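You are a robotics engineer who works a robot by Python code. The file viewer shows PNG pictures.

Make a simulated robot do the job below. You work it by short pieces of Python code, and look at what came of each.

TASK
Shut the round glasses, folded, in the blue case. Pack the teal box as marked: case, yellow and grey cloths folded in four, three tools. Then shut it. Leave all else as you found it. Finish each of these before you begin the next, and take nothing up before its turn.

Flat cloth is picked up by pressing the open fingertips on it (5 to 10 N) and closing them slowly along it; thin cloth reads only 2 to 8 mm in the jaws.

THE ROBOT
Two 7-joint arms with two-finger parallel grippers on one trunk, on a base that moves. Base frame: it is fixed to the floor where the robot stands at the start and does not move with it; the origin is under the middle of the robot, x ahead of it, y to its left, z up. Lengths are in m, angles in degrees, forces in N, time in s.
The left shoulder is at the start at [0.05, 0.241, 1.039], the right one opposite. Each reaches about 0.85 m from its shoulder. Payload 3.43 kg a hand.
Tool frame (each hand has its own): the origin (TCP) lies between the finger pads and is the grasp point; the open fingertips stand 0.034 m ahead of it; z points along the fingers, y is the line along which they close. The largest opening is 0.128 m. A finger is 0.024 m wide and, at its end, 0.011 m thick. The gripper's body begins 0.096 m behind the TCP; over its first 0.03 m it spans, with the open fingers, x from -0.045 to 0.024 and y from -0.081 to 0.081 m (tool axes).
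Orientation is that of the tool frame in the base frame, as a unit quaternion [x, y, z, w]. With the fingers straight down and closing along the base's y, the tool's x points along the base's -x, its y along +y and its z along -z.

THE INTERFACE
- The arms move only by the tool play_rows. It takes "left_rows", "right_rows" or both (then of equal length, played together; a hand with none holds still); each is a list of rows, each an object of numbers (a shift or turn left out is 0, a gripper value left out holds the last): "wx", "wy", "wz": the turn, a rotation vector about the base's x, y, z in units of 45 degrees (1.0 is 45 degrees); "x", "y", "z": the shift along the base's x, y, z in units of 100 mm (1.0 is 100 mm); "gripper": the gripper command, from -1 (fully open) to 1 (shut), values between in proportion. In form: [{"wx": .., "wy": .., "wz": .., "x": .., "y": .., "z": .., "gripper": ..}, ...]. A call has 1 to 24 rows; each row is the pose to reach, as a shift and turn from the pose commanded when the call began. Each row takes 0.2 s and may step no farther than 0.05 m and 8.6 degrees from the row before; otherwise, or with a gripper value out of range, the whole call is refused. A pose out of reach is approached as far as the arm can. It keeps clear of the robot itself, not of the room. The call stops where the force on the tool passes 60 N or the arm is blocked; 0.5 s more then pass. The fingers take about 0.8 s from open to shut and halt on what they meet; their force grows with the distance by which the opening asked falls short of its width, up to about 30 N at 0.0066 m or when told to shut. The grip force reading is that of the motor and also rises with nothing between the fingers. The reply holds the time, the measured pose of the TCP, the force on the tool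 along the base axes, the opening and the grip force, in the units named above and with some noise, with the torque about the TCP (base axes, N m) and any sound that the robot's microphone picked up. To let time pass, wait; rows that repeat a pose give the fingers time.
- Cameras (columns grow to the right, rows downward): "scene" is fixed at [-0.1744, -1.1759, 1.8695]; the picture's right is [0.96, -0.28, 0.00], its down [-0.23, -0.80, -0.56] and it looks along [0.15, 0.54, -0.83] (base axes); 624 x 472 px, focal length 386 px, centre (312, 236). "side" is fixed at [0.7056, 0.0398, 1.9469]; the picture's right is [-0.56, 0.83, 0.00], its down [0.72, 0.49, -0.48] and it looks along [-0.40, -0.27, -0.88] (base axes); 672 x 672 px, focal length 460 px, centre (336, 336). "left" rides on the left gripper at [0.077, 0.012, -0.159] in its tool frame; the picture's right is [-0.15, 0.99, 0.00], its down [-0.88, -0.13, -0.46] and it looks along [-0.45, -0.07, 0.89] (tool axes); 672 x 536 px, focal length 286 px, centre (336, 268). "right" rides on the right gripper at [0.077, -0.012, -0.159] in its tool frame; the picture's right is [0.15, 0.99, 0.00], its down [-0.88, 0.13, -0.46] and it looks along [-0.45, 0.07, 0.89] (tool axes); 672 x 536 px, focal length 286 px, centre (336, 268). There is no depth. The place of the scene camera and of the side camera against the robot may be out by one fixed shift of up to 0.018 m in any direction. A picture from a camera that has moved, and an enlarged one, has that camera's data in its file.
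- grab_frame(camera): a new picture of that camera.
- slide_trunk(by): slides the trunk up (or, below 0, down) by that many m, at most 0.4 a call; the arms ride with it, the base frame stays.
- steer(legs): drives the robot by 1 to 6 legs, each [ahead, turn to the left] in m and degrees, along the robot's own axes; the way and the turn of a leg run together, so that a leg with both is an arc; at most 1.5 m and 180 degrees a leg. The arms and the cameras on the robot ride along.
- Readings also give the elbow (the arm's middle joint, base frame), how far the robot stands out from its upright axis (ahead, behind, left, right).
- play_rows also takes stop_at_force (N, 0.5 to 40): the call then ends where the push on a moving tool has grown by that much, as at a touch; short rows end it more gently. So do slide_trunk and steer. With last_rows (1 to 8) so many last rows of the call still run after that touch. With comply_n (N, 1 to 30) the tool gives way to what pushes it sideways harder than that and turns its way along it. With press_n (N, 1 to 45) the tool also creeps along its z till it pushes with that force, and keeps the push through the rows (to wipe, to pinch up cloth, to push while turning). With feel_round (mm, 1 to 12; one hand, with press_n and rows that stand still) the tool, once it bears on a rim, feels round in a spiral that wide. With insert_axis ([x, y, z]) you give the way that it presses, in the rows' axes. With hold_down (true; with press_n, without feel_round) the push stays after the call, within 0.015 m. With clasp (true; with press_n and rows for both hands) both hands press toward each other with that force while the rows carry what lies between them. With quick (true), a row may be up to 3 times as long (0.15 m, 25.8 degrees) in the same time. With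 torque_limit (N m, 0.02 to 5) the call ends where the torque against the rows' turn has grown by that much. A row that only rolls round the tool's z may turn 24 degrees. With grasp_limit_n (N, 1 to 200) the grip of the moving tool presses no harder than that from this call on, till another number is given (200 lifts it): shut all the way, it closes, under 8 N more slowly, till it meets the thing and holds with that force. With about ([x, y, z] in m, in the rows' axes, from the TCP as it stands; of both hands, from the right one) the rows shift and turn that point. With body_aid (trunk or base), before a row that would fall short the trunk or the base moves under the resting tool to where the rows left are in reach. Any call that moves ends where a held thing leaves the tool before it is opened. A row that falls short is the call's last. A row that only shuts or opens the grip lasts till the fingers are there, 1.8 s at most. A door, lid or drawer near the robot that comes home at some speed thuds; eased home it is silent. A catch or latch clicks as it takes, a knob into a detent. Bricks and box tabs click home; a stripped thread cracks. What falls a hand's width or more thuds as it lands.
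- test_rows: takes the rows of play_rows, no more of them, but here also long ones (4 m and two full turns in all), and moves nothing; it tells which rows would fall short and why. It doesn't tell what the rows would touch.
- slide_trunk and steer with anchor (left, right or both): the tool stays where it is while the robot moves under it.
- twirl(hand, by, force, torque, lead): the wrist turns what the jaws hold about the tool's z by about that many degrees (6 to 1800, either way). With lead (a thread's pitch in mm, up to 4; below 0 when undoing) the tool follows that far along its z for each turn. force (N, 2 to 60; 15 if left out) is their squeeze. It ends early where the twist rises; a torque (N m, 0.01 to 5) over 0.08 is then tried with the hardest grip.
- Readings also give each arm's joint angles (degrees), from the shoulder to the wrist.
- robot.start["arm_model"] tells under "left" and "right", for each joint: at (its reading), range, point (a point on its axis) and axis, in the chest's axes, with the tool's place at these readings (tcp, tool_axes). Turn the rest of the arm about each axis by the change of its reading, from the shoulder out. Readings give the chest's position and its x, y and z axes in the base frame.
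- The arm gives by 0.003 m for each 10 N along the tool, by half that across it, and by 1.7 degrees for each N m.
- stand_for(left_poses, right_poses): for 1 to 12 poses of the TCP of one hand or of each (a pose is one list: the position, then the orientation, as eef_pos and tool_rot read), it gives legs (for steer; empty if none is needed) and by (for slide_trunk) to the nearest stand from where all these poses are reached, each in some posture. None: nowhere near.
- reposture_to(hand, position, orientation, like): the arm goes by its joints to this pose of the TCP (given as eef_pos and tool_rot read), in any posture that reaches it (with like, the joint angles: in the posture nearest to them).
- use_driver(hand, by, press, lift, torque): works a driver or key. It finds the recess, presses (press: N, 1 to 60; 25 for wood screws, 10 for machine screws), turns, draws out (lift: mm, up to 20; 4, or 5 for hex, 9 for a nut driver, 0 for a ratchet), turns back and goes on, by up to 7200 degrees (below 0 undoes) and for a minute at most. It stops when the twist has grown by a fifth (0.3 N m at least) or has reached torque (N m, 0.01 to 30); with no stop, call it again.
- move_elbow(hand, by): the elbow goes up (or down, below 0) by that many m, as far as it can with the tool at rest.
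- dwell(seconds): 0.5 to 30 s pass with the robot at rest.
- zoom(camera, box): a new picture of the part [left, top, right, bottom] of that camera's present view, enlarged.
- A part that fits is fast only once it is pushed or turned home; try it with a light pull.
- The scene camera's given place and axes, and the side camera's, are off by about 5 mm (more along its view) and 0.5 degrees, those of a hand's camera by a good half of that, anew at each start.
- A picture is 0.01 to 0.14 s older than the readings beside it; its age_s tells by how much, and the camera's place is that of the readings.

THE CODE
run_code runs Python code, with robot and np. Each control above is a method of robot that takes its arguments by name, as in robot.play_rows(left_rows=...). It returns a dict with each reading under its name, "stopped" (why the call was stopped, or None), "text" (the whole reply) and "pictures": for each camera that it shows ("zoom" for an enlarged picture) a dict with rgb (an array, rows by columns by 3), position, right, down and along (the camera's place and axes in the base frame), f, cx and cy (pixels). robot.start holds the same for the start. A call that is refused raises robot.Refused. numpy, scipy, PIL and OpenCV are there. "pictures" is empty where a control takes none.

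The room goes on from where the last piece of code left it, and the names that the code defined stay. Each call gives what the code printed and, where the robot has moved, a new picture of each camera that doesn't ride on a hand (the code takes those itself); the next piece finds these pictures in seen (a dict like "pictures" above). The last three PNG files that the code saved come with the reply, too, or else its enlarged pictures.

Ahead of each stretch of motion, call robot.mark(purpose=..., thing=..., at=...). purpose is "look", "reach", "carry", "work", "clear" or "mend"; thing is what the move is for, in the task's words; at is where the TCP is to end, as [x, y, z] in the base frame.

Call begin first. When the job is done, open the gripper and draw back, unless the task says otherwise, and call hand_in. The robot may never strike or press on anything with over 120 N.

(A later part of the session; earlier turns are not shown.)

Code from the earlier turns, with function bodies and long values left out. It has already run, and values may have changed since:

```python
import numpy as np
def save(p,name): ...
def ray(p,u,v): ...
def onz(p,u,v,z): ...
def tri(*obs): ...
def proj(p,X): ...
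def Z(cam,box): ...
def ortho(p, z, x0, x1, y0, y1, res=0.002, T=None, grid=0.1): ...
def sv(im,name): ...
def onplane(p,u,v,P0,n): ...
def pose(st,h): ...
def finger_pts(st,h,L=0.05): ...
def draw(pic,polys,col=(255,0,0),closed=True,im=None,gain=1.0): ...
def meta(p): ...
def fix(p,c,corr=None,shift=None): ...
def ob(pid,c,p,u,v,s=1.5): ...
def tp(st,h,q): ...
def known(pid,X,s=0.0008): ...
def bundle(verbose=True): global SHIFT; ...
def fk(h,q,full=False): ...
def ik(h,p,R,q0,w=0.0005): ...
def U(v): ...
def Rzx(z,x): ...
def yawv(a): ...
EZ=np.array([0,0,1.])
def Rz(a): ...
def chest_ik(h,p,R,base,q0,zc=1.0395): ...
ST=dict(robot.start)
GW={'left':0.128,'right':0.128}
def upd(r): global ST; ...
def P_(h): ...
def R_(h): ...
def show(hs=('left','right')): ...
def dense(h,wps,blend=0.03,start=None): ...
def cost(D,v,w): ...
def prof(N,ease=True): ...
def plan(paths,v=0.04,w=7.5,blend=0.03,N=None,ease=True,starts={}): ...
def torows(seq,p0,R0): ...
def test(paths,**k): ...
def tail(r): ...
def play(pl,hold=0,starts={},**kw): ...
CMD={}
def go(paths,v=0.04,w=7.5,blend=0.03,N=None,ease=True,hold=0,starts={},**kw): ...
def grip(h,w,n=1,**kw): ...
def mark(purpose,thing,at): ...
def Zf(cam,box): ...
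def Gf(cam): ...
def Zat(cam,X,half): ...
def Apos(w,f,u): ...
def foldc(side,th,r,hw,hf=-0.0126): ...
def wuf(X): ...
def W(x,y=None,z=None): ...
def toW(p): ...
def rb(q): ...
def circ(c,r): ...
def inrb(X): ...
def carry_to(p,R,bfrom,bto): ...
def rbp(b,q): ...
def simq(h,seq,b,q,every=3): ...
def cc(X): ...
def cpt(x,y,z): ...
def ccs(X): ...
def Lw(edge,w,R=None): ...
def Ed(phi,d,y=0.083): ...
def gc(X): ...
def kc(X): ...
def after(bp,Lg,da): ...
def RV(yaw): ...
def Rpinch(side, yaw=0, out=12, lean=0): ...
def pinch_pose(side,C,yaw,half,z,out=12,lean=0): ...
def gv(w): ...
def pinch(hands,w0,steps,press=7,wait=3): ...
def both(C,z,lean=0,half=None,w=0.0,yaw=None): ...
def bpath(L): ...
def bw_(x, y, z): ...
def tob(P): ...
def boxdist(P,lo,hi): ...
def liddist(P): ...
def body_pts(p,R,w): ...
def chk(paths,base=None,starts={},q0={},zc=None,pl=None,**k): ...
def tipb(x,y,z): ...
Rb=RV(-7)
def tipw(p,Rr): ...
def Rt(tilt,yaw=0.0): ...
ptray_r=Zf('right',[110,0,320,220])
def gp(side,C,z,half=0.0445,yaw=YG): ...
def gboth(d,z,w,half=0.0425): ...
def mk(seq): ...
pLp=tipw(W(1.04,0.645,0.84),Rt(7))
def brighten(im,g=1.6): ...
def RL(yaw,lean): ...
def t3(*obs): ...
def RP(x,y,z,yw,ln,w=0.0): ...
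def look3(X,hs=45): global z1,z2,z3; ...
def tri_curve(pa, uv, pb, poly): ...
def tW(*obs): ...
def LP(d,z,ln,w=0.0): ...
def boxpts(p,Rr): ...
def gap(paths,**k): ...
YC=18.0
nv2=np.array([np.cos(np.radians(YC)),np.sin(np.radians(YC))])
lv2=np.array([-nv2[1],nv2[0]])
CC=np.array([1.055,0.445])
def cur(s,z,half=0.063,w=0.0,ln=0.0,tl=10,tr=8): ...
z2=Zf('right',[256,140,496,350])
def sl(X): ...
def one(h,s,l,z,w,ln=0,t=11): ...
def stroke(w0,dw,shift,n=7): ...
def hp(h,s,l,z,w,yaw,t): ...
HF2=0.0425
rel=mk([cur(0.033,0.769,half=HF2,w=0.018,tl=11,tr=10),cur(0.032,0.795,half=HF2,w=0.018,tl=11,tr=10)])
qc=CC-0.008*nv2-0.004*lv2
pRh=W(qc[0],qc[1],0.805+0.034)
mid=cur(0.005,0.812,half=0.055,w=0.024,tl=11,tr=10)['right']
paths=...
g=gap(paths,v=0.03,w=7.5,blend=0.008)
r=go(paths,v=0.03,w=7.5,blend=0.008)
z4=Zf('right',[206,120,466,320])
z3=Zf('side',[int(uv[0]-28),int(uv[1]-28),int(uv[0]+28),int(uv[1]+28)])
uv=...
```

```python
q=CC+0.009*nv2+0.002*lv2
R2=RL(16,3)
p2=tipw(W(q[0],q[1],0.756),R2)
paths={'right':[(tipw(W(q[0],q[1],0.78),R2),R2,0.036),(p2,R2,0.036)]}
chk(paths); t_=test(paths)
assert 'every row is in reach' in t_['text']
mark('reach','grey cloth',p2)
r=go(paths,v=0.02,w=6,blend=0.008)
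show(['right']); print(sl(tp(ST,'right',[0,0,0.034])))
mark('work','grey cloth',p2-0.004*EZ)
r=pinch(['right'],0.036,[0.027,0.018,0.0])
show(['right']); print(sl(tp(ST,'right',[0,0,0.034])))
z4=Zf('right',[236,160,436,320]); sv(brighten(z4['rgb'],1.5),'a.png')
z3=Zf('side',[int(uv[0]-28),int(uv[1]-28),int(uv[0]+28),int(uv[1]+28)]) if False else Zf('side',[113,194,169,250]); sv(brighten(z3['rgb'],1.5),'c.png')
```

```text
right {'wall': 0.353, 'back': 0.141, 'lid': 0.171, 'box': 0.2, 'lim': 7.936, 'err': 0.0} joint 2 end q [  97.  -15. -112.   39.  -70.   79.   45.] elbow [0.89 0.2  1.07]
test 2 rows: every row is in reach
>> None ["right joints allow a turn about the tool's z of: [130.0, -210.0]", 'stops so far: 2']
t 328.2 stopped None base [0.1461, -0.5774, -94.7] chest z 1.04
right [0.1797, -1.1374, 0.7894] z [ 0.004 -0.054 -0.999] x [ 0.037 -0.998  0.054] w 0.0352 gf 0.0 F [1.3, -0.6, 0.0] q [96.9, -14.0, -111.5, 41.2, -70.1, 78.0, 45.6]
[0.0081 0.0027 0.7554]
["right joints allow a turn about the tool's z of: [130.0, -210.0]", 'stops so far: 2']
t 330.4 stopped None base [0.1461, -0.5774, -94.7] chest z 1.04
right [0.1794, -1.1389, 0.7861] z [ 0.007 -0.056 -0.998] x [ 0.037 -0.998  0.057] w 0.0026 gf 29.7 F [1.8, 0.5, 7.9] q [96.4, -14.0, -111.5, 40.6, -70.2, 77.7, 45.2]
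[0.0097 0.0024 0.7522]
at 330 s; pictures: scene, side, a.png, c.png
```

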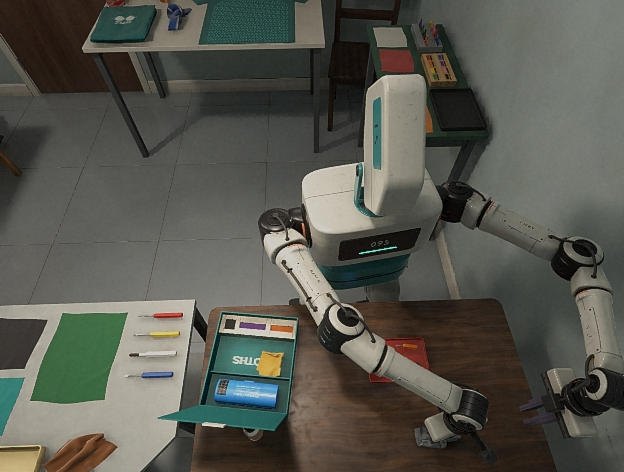

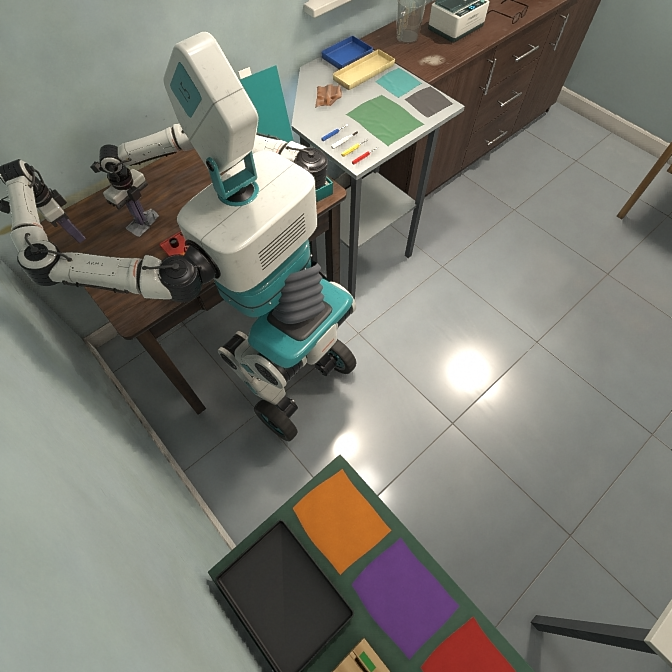

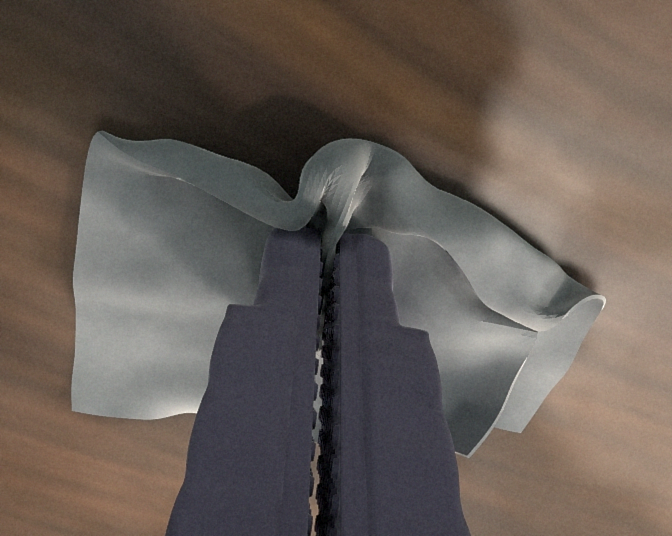

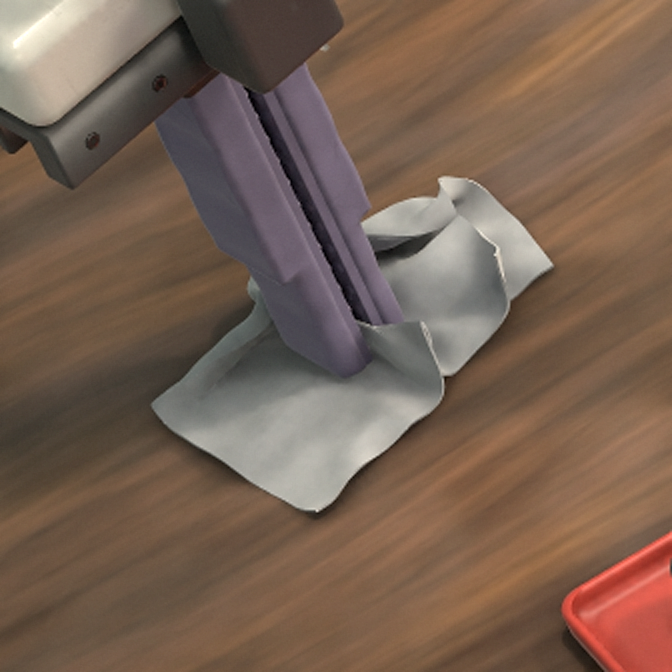

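```python
CMD['right']=(P_('right')+0.002*R2.apply([0,0,1]),R2)
pth=[RP(1.052,0.44,0.81,14,2),RP(1.02,0.41,0.865,8,0)]
chk({'right':pth})
mark('carry','grey cloth',tipb(0.84,-0.06,0.766))
r=go({'right':pth},v=0.022,w=6)
show(['right']); tip=tp(ST,'right',[0,0,0.034]); print(np.round(toW(tip),4))
look3(tip-0.03*EZ,26)
z1=Zf('right',[266,160,406,290]); sv(brighten(z1['rgb'],1.5),'a.png')
```

```text
right {'wall': 0.356, 'back': 0.143, 'lid': 0.159, 'box': 0.204, 'lim': 9.317, 'err': 0.0} joint 2 end q [ 111.   -4. -106.   59.  -63.   87.   60.] elbow [0.89 0.14 1.14]
>> None ["right joints allow a turn about the tool's z of: [120.0, -230.0]", 'stops so far: 2']
t 332.3 stopped None base [0.1461, -0.5774, -94.7] chest z 1.04
right [0.151, -1.0881, 0.8954] z [ 0.001  0.001 -1.   ] x [-0.102 -0.995 -0.001] w 0.0026 gf 30.4 F [0.3, -0.5, 0.2] q [110.3, -2.8, -105.7, 60.5, -64.0, 86.2, 60.8]
[1.0192 0.4098 0.8614]
at 332 s; pictures: scene, side, b.png, c.png, a.png
```

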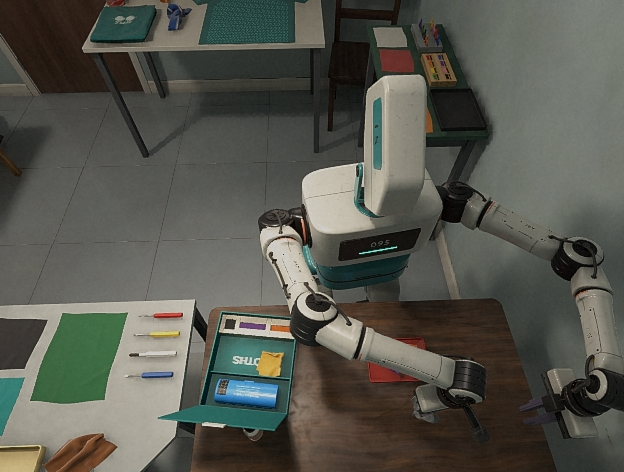

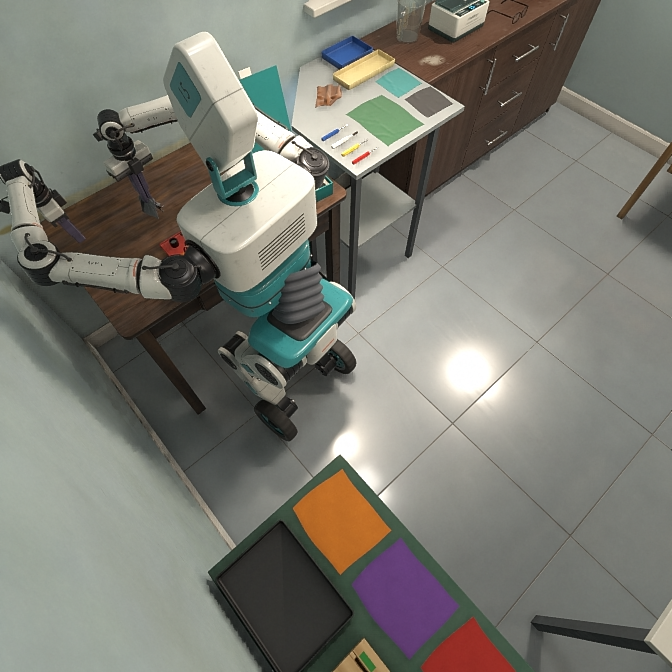

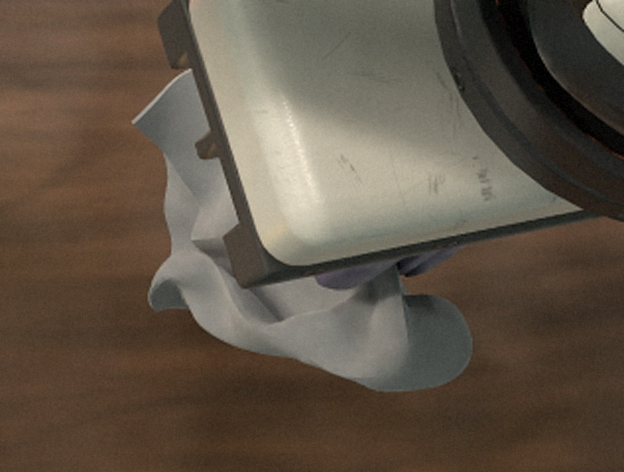

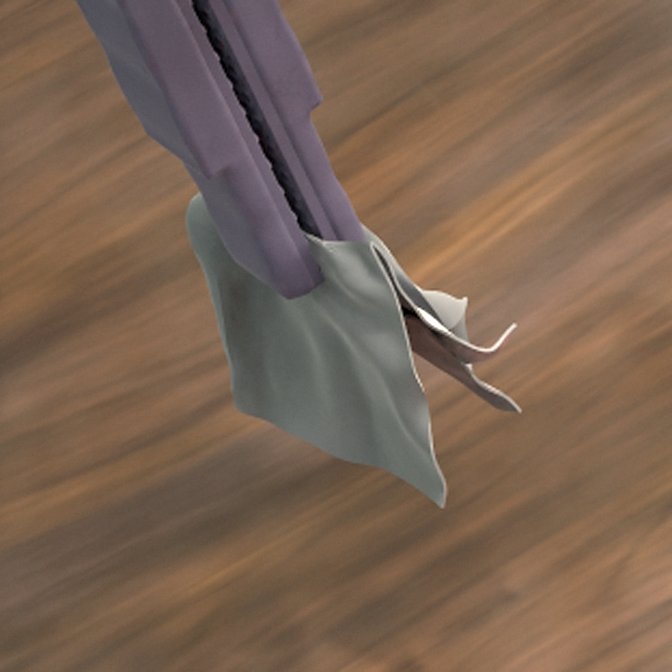

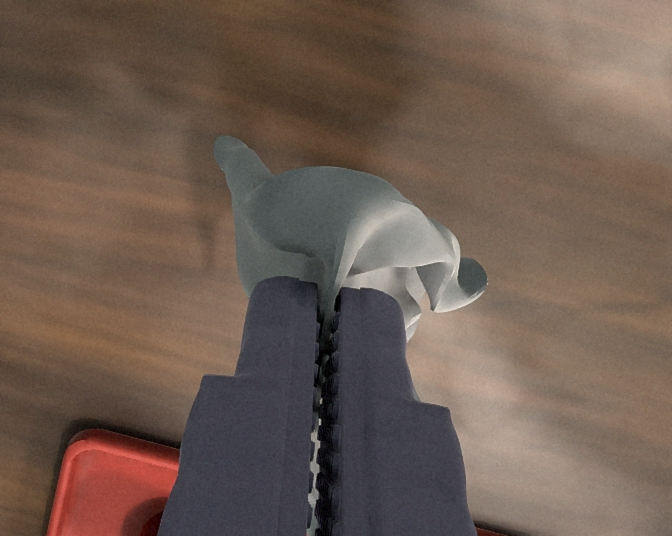

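```python
Rr=R_('right')
print(t3((z2,133,122),(z3,520,412)), t3((z2,155,308),(z3,467,298),(z1,487,283)))
for zz in (0.80,0.81,0.82): X=onz(z3,443,507,zz); print(zz,np.round(Rr.inv().apply(X-tip),3))
XG=0.844
wp=[(W(0.93,0.29,0.878+0.034),RV(0),0.0),(W(0.872,0.15,0.88+0.034),RV(-6),0.0),(tipb(XG,-0.05,0.872),Rb,0.0),(tipb(XG,-0.092,0.84),Rb,0.0),(tipb(XG,-0.094,0.815),Rb,0.0)]
chk({'right':wp})
r=go({'right':wp},v=0.032,w=6,blend=0.02)
show(['right']); tip=tp(ST,'right',[0,0,0.034]); print(np.round(tob(tip),4))
z1=Zf('right',[246,140,426,300]); sv(brighten(z1['rgb'],1.3),'a.png')
z2=Zf('scene',[205,325,285,390]); sv(brighten(z2['rgb'],1.6),'b.png')
```

```text
(array([0.9911, 0.3817, 0.8096]), array([-0.0318,  0.0239,  0.0518]), array([0.002, 0.002])) (array([1.0265, 0.3755, 0.8186]), array([0.0024, 0.035 , 0.0427]), array([0.0019, 0.0005, 0.0016]))
0.8 [-0.031 -0.007  0.061]
0.81 [-0.041 -0.011  0.051]
0.82 [-0.051 -0.015  0.041]
right {'wall': 0.41, 'back': 0.185, 'lid': 0.086, 'box': 0.138, 'lim': 2.293, 'err': 0.0} joint 6 end q [ 131.  108. -113.  132.  -88.  110.   43.] elbow [ 0.61 -0.25  0.98]
>> None ["right joints allow a turn about the tool's z of: [130.0, -210.0]", 'stops so far: 2']
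t 336.5 stopped None base [0.1461, -0.5774, -94.7] chest z 1.0401
right [-0.3043, -0.7986, 0.8488] z [ 0.001  0.006 -1.   ] x [-0.359 -0.933 -0.006] w 0.0026 gf 29.5 F [1.1, -1.1, 0.7] q [121.6, 106.9, -106.0, 131.5, -86.8, 106.9, 42.8]
[ 0.8437 -0.0937  0.8148]
at 337 s; pictures: scene, side, a.png, b.png
```

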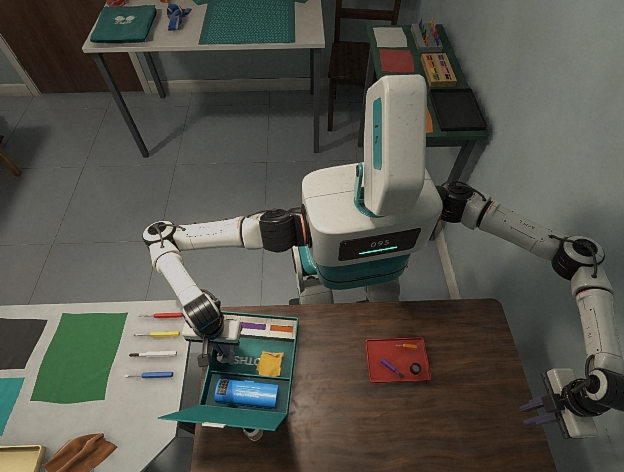

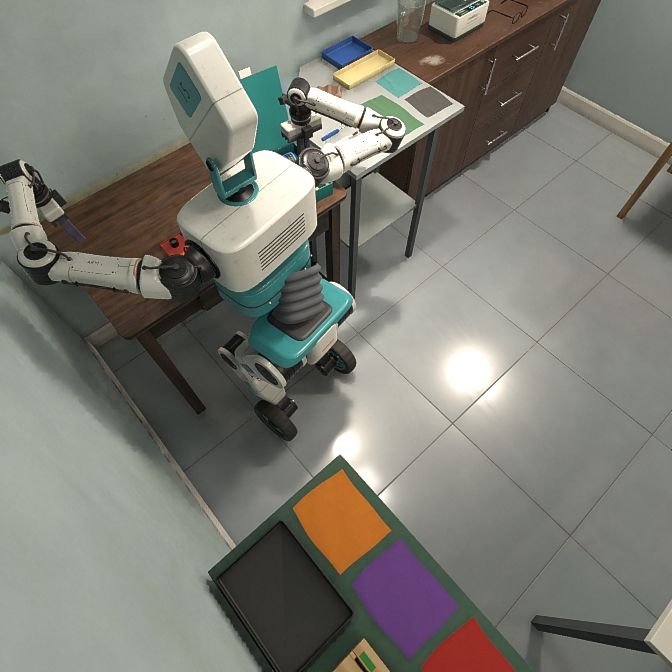

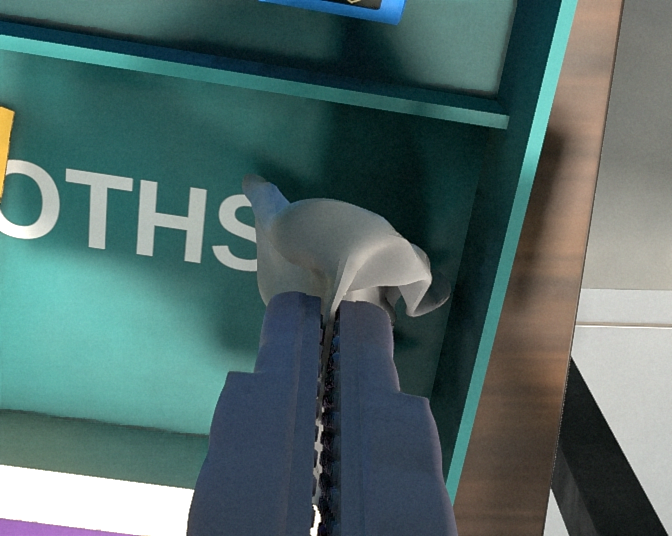

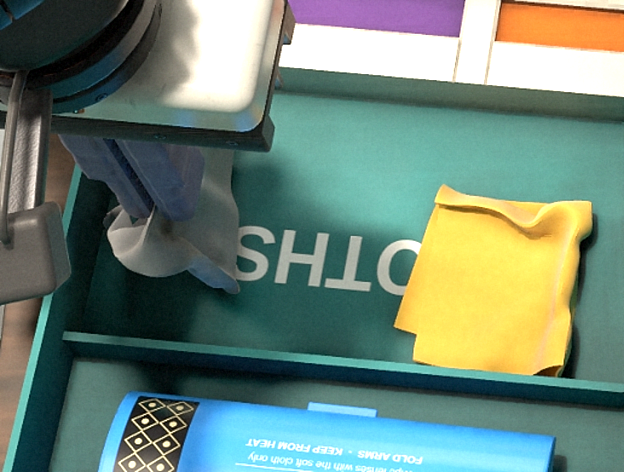

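```python
wl=[(tipb(XG,-0.093,0.797),Rb,0.0),(tipb(XG,-0.068,0.790),Rb,0.0),(tipb(XG,-0.045,0.777),Rb,0.0),(tipb(XG,-0.026,0.765),Rb,0.0)]
mark('work','grey cloth',wl[-1][0])
r=go({'right':wl},v=0.012,w=6,blend=0.008)
show(['right']); tip=tp(ST,'right',[0,0,0.034]); print(np.round(tob(tip),4))
z1=Zf('right',[256,160,436,320]); sv(brighten(z1['rgb'],1.3),'a.png')
z2=Zf('scene',[210,330,274,380]); sv(brighten(z2['rgb'],1.6),'b.png')
```

```text
>> None ["right joints allow a turn about the tool's z of: [110.0, -230.0]", 'stops so far: 2']
t 338.9 stopped None base [0.1461, -0.5774, -94.7] chest z 1.0401
right [-0.2406, -0.8228, 0.7996] z [-0.003 -0.002 -1.   ] x [-0.36  -0.933  0.003] w 0.0026 gf 29.8 F [0.0, -1.4, -0.4] q [114.3, 96.8, -114.0, 137.6, -92.0, 92.1, 57.8]
[ 0.8437 -0.0256  0.7656]
at 339 s; pictures: scene, side, a.png, b.png
```

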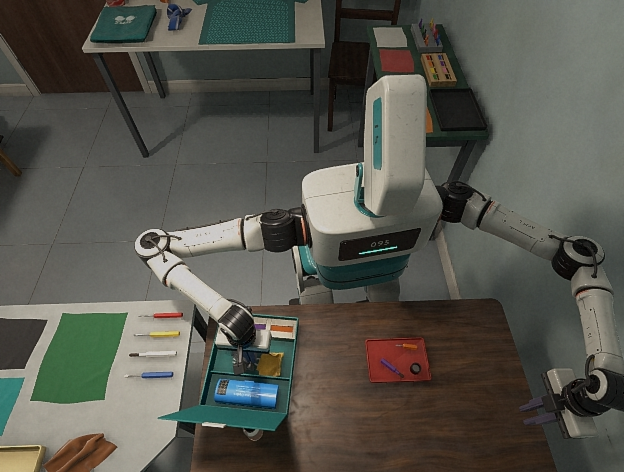

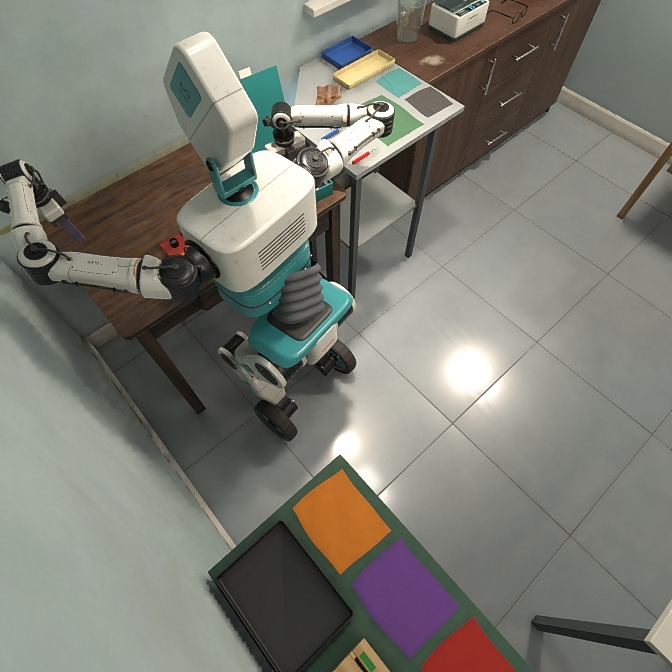

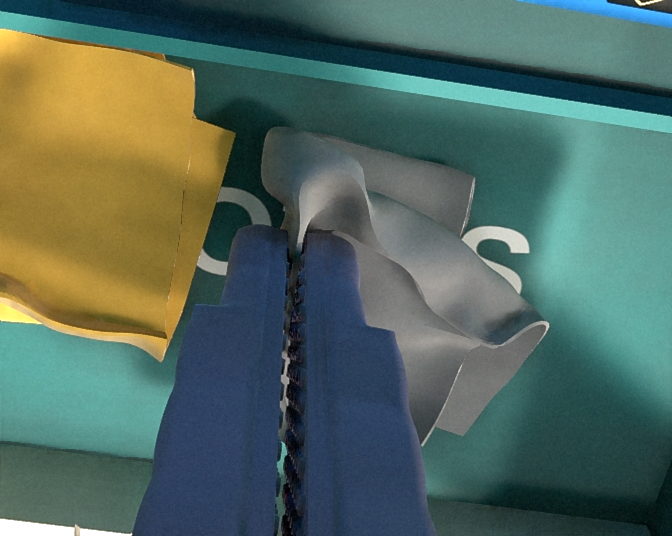

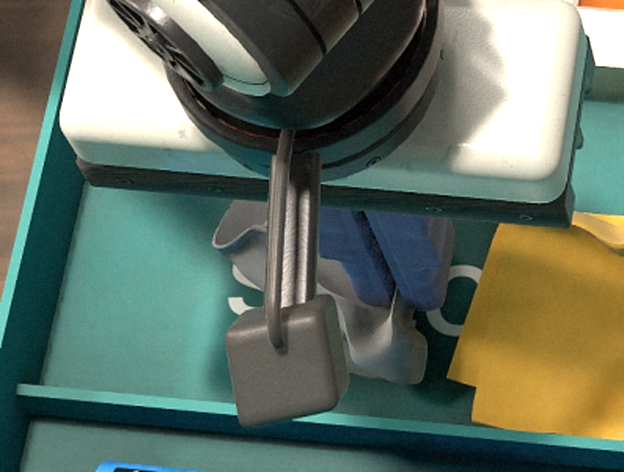

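```python
def tB(*obs):
    X,e=tri(*obs); return np.round(tob(X),4),np.round(e,4)
print('top crease corner',tB((z1,547,324),(z2,214,244)))
print('far bulge',tB((z1,272,130),(z2,420,382)))
for uv,zz in [((474,177),0.755),((463,435),0.755),((425,443),0.762),((470,348),0.765),((362,190),0.762),((330,137),0.756)]: print(uv,np.round(tob(onz(z1,*uv,zz)),4))
```

```text
top crease corner (array([ 0.8418, -0.0842,  0.7667]), array([0.0009, 0.0009]))
far bulge (array([ 0.8754, -0.0171,  0.7647]), array([0.0008, 0.0008]))
(474, 177) [ 0.8686 -0.0624  0.755 ]
(463, 435) [ 0.8035 -0.0748  0.755 ]
(425, 443) [ 0.8039 -0.0641  0.762 ]
(470, 348) [ 0.8321 -0.0683  0.765 ]
(362, 190) [ 0.8641 -0.0378  0.762 ]
(330, 137) [ 0.8729 -0.0296  0.756 ]
at 339 s; pictures: none, as the robot has not moved
```

```python
pup=tipb(0.826,-0.035,0.83)
mark('clear','grey cloth',pup)
r=grip('right',0.018,2)
r=go({'right':[(tipb(XG,-0.018,0.768),Rb,0.018),(tipb(XG-0.002,-0.016,0.792),Rb,0.018),(pup,Rb,0.024)]},v=0.016,w=6,blend=0.006)
show(['right'])
z1=Zf('right',[276,130,426,270]); sv(brighten(z1['rgb'],1.3),'a.png')
z2=Zf('scene',[210,330,274,380]); sv(brighten(z2['rgb'],1.6),'b.png')
```

```text
>> None ["right joints allow a turn about the tool's z of: [110.0, -230.0]", 'stops so far: 2']
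>> None ["right joints allow a turn about the tool's z of: [110.0, -230.0]", 'stops so far: 2']
t 341.3 stopped None base [0.1461, -0.5774, -94.7] chest z 1.0401
right [-0.2436, -0.802, 0.8638] z [ 0.001 -0.002 -1.   ] x [-0.36  -0.933  0.001] w 0.0234 gf 0.1 F [-1.1, -1.0, -1.7] q [120.1, 99.4, -102.7, 139.2, -80.1, 104.6, 57.9]
at 341 s; pictures: scene, side, a.png, b.png
```

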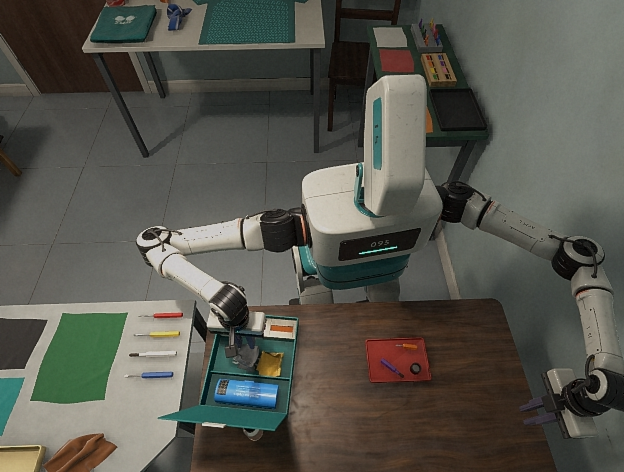

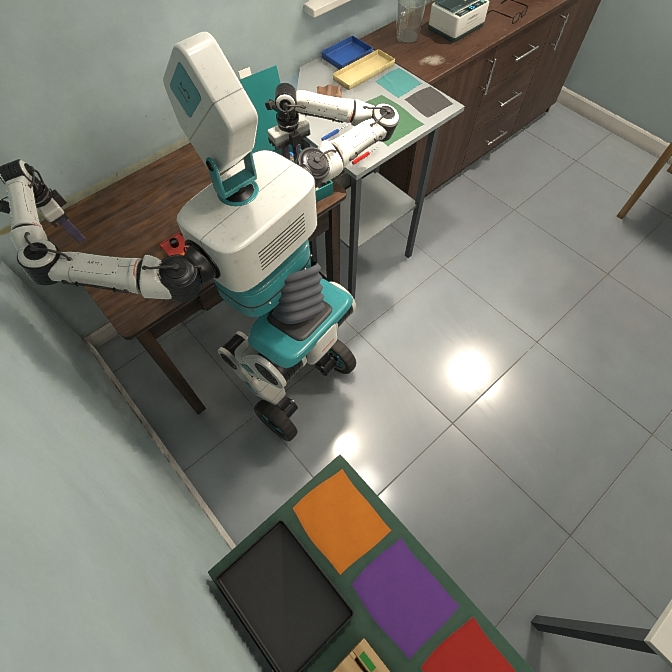

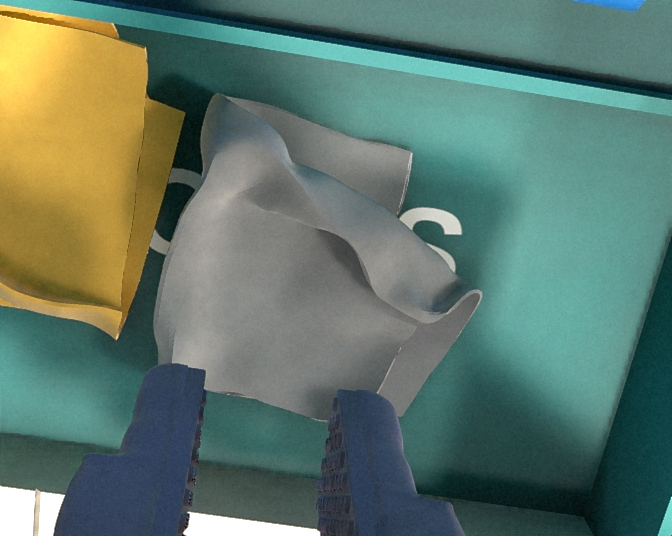

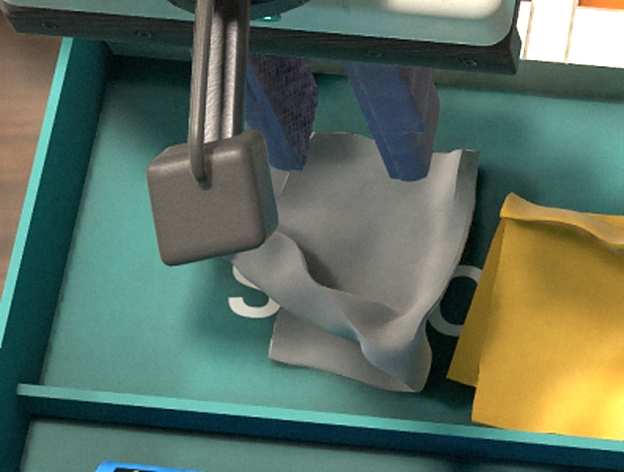

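```python
print('hem start',tB((z1,245,197),(z2,385,303)))
print('hem mid',tB((z1,360,258),(z2,296,243)))
print('hem mid2',tB((z1,318,226),(z2,322,288)))
print('far-left',tB((z1,219,94),(z2,420,390)))
print('bottom crease corner',tB((z1,412,152),(z2,270,359)))
for uv,zz in [((425,322),0.765),((415,328),0.758),((400,415),0.755),((260,398),0.757),((320,420),0.757),((158,340),0.76),((481,295),0.767)]: print(uv,np.round(tob(onz(z1,*uv,zz)),4))
print([np.round(tob(onz(z2,*uv,0.759)),4) for uv in [(478,151),(440,153),(315,133),(370,138)]])
```

```text
hem start (array([ 0.8615, -0.026 ,  0.7925]), array([0.0005, 0.0005]))
hem mid (array([ 0.861 , -0.0461,  0.8377]), array([0.0013, 0.0013]))
hem mid2 (array([ 0.8617, -0.0415,  0.8069]), array([0.0016, 0.0016]))
far-left (array([ 0.8772, -0.0171,  0.7609]), array([0.0004, 0.0004]))
bottom crease corner (array([ 0.8705, -0.064 ,  0.7537]), array([0.0006, 0.0006]))
(425, 322) [ 0.8333 -0.073   0.765 ]
(415, 328) [ 0.8295 -0.0721  0.758 ]
(400, 415) [ 0.805  -0.0735  0.755 ]
(260, 398) [ 0.805  -0.0363  0.757 ]
(320, 420) [ 0.8013 -0.0527  0.757 ]
(158, 340) [ 0.8175 -0.0088  0.76  ]
(481, 295) [ 0.8423 -0.0845  0.767 ]
[array([ 0.8054, -0.0122,  0.759 ]), array([ 0.807 , -0.0237,  0.759 ]), array([ 0.8042, -0.0628,  0.759 ]), array([ 0.8042, -0.0457,  0.759 ])]
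at 341 s; pictures: none, as the robot has not moved
```

```python
mark('reach','grey cloth',tipb(0.8175,-0.06,0.757))
r=robot.steer(legs=[[-0.11,0]]); upd(r); print(r['stopped'],tail(r))
for h in ('left','right'): CMD[h]=(P_(h),R_(h))
show(['left','right'])
print(np.round(tob(tp(ST,'right',[0,0,0.034])),4), np.round(toW(ST['left_elbow']),3), np.round(toW(ST['right_elbow']),3))
pr=Gf('right')
polys=[[bw_(0.7283,-0.133,0.804),bw_(0.984,-0.133,0.804),bw_(0.984,0.0926,0.804),bw_(0.7283,0.0926,0.804)],[bw_(0.890,-0.129,0.777),bw_(0.890,0.088,0.777)]]
sv(draw(pr,polys),'a.png')
z1=Zf('right',[276,40,416,160]); sv(brighten(z1['rgb'],1.3),'b.png')
z2=Zf('scene',[218,332,274,378]); sv(brighten(z2['rgb'],1.6),'c.png')
```

```text
None ['stops so far: 2']
t 342.7 stopped None base [0.1585, -0.4724, -94.7] chest z 1.0401
left [0.3869, -1.0601, 0.8743] z [-0.117  0.026 -0.993] x [ 0.964 -0.239 -0.12 ] w 0.0179 gf 0.0 F [-0.5, -1.5, -0.8] q [100.9, 39.8, -96.3, 67.4, -76.0, 91.6, 108.5]
right [-0.235, -0.6962, 0.8637] z [-0.001 -0.003 -1.   ] x [-0.36  -0.933  0.003] w 0.0234 gf 0.2 F [0.1, -1.6, -0.8] q [120.1, 99.3, -102.8, 139.1, -80.2, 104.5, 57.9]
[ 0.7235 -0.0657  0.8297] [0.645 0.734 1.085] [ 0.535 -0.272  1.021]
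at 343 s; pictures: scene, side, a.png, b.png, c.png
```

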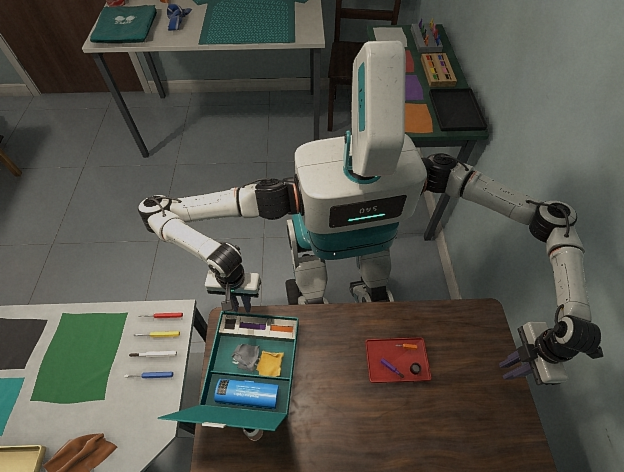

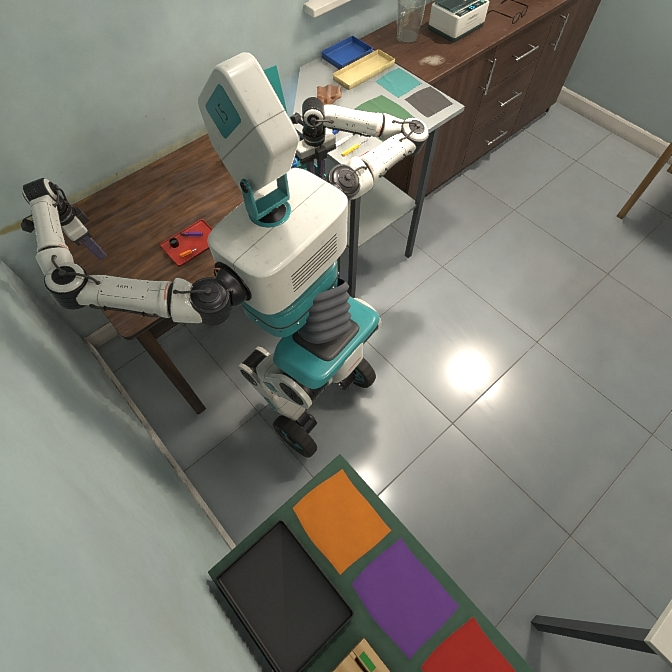

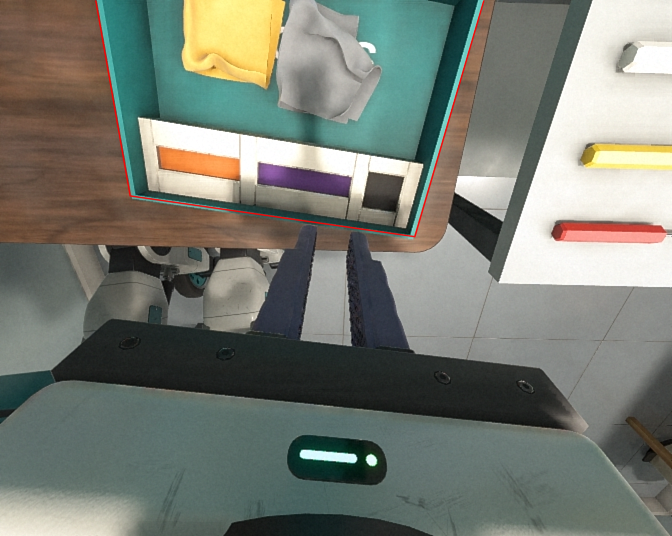

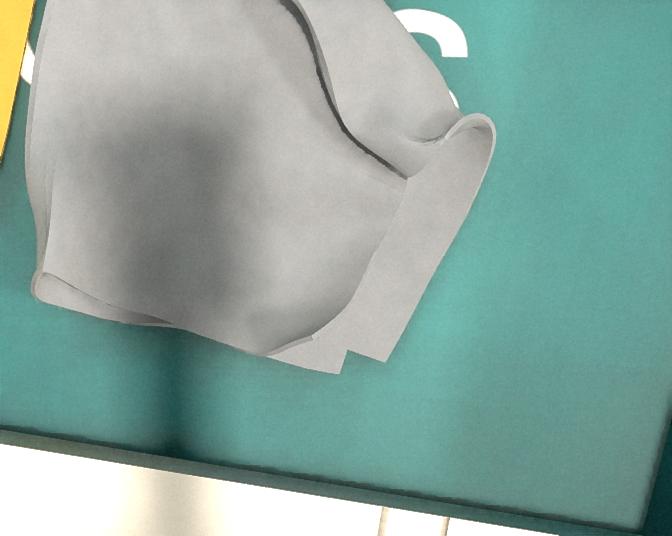

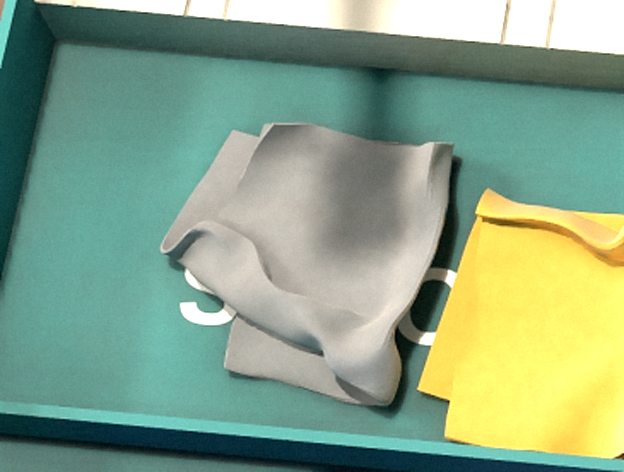

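```python
for uv in [(290,0),(318,60),(340,120),(407,178)]: print(uv,np.round(tob(onz(z1,*uv,0.762)),4))
print('tri hem',tB((z1,407,178),(z2,213,221)),tB((z1,493,125),(z2,162,248)))
zs1=Zf('right',[130,105,290,225]); sv(zs1['rgb'],'a.png')
zs2=Zf('right',[245,125,435,245]); sv(zs2['rgb'],'b.png')
zs3=Zf('scene',[215,308,301,346]); sv(brighten(zs3['rgb'],1.3),'c.png')
```

```text
(290, 0) [ 0.8549 -0.0483  0.762 ]
(318, 60) [ 0.8477 -0.0541  0.762 ]
(340, 120) [ 0.84   -0.0591  0.762 ]
(407, 178) [ 0.8336 -0.072   0.762 ]
tri hem (array([ 0.8337, -0.0727,  0.764 ]), array([0.0009, 0.0009])) (array([ 0.8428, -0.0851,  0.7655]), array([0.0005, 0.0005]))
at 343 s; pictures: a.png, b.png, c.png
```

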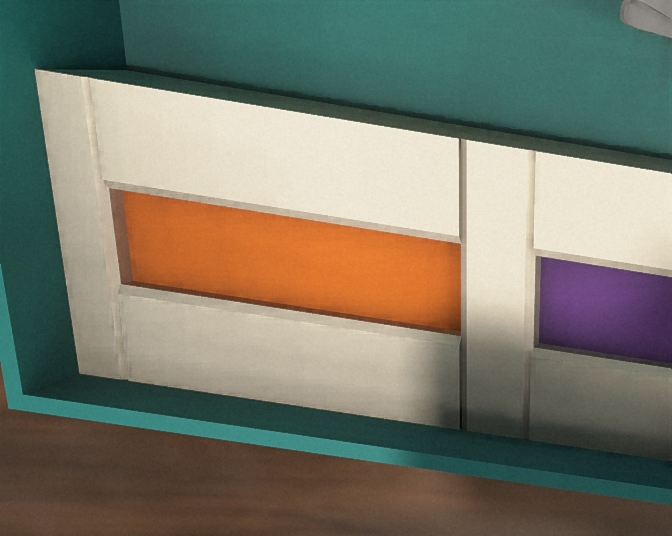

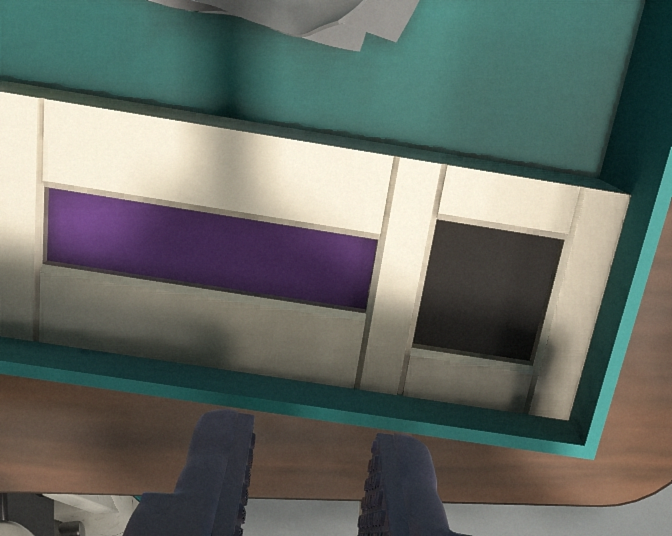

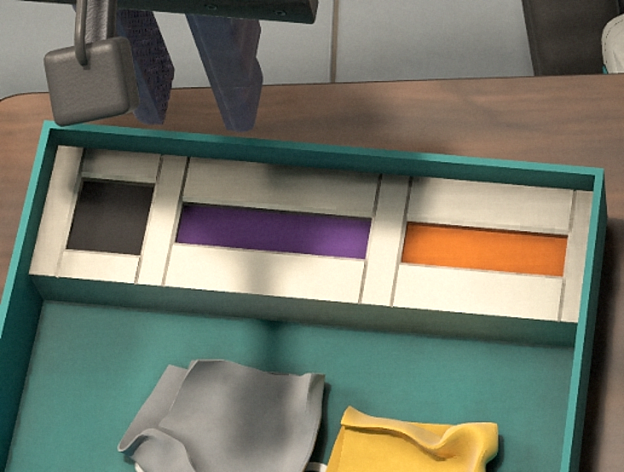

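```python
BXv=bw_(1,0,0)-bw_(0,0,0); BYv=bw_(0,1,0)-bw_(0,0,0)
def RB(yaw=90,lx=0.0,ly=0.0):
    # tool x at this yaw in box axes; wrist leaning toward box +X by lx and +Y by ly
    a=np.radians(yaw); xv=np.cos(a)*BXv+np.sin(a)*BYv
    zz=-(EZ+np.tan(np.radians(lx))*BXv+np.tan(np.radians(ly))*BYv); zz/=np.linalg.norm(zz)
    return Rzx(zz,xv)
def BP(x,y,z,Rr_,w): return (tipw(bw_(x,y,z),Rr_),Rr_,w)
Rs=RB(90,-5)
pth=[BP(0.80,-0.062,0.832,RB(70,-3),0.003),BP(0.820,-0.060,0.795,Rs,0.003),BP(0.820,-0.060,0.761,Rs,0.003)]
chk({'right':pth}); t_=test({'right':pth}); assert 'every row is in reach' in t_['text']
mark('reach','grey cloth',pth[-1][0])
r=go({'right':pth},v=0.025,w=7.5,blend=0.012)
show(['right']); print(np.round(tob(tp(ST,'right',[0,0,0.034])),4))
z1=Zf('right',[246,150,426,300]); sv(brighten(z1['rgb'],1.2),'a.png')
z2=Zf('scene',[218,332,274,378]); sv(brighten(z2['rgb'],1.6),'b.png')
```

```text
right {'wall': 0.848, 'back': 0.392, 'lid': 0.111, 'box': 0.076, 'lim': 5.651, 'err': 0.0} joint 4 end q [ 111.   89. -113.  126.  -95.   85.  -37.] elbow [ 0.58 -0.26  1.04]
test 14 rows: every row is in reach
>> None ["right joints allow a turn about the tool's z of: [210.0, -130.0]", 'stops so far: 2']
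t 345.9 stopped None base [0.1585, -0.4719, -94.7] chest z 1.0401
right [-0.2629, -0.7853, 0.7947] z [-0.033 -0.079 -0.996] x [ 0.934 -0.356 -0.002] w 0.0 gf 19.2 F [0.7, -1.5, 1.0] q [103.7, 89.0, -106.0, 125.8, -95.2, 85.1, -36.8]
[ 0.8195 -0.0599  0.7608]
at 346 s; pictures: scene, side, a.png, b.png
```

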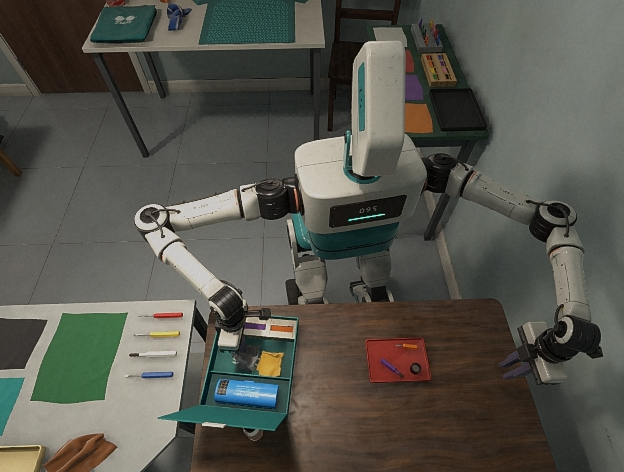

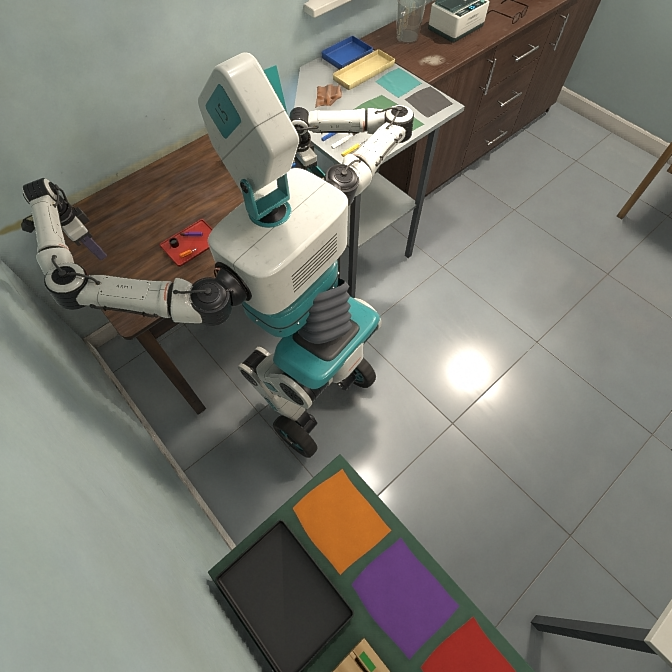

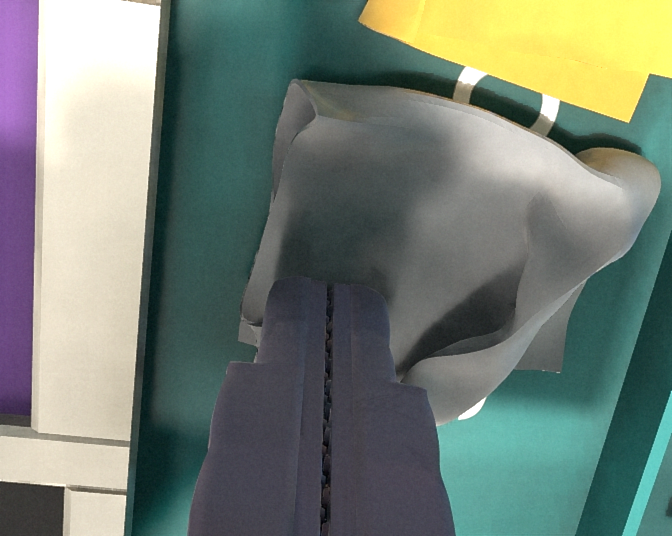

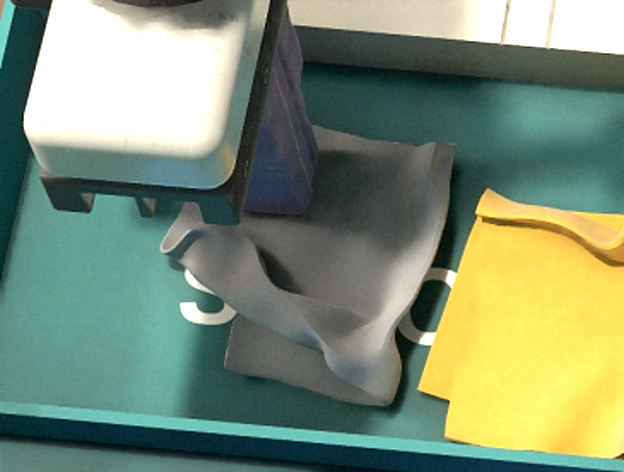

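```python
mark('work','grey cloth',BP(0.841,-0.06,0.758,Rs,0)[0])
rows=[{'z':-0.04,'gripper':gv(0.003)}]*3
n=6
for i in range(1,n+2):
    f=min(i/n,1); g=max(0,(i-1)/n); d=0.021*g*BXv+(0.0018*g-0.004)*EZ
    rows.append({'x':d[0]*10,'y':d[1]*10,'z':d[2]*10,'gripper':gv(0.006+0.036*f)})
r=robot.play_rows(right_rows=rows,press_n=4); upd(r); print(r['stopped'],tail(r))
GW['right']=0.042
show(['right']); print(np.round(tob(tp(ST,'right',[0,0,0.034])),4))
z1=Zf('right',[246,150,426,300]); sv(brighten(z1['rgb'],1.2),'a.png')
z2=Zf('scene',[218,332,274,378]); sv(brighten(z2['rgb'],1.6),'b.png')
```

```text
None ["right joints allow a turn about the tool's z of: [210.0, -130.0]", 'stops so far: 2']
t 348.6 stopped None base [0.1585, -0.4719, -94.7] chest z 1.0401
right [-0.2706, -0.8042, 0.7921] z [-0.028 -0.074 -0.997] x [ 0.933 -0.36   0.001] w 0.0422 gf 0.3 F [0.1, 0.7, 2.2] q [102.7, 86.1, -105.7, 120.9, -94.4, 84.0, -38.6]
[ 0.8397 -0.0602  0.7582]
at 349 s; pictures: scene, side, a.png, b.png
```

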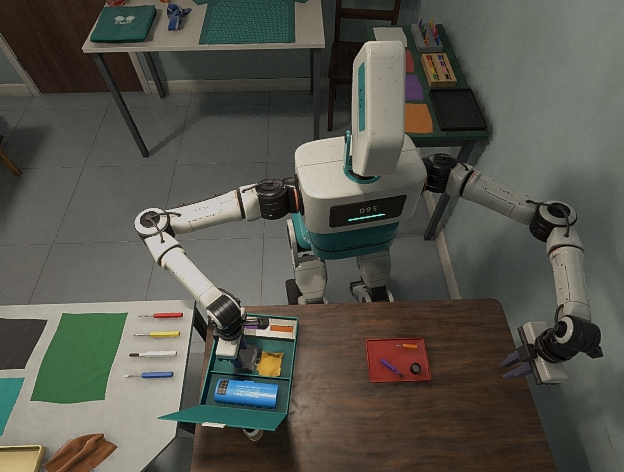

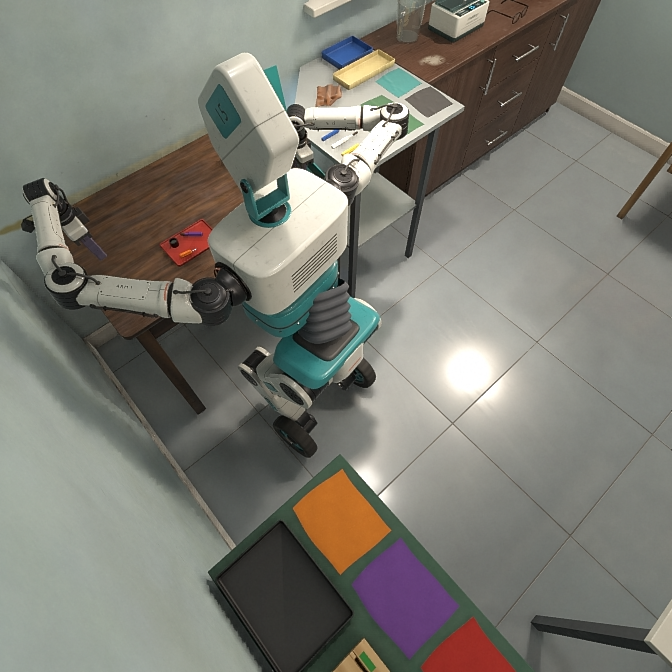

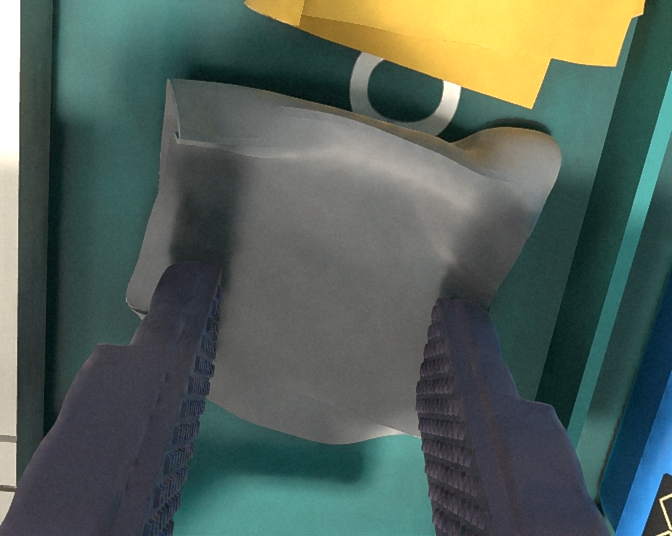

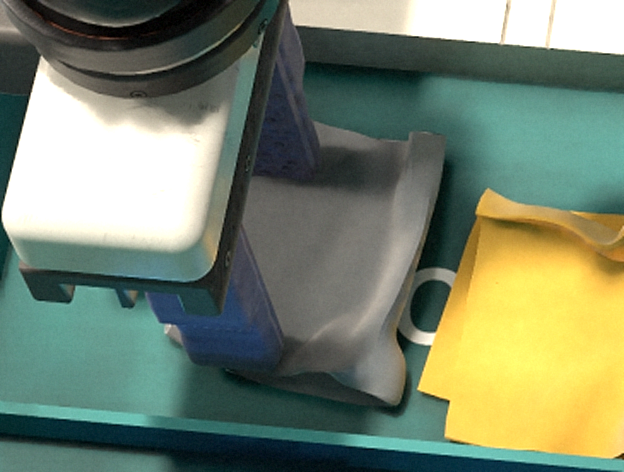

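```python
ts=Zf('scene',[372,336,428,382]); sv(brighten(ts['rgb'],1.5),'a.png')
td=Zf('side',[160,218,212,270]); sv(brighten(td['rgb'],1.3),'b.png')
sv(brighten(ptray_r['rgb'],1.3),'c.png')
```

```text
at 349 s; pictures: a.png, b.png, c.png
```

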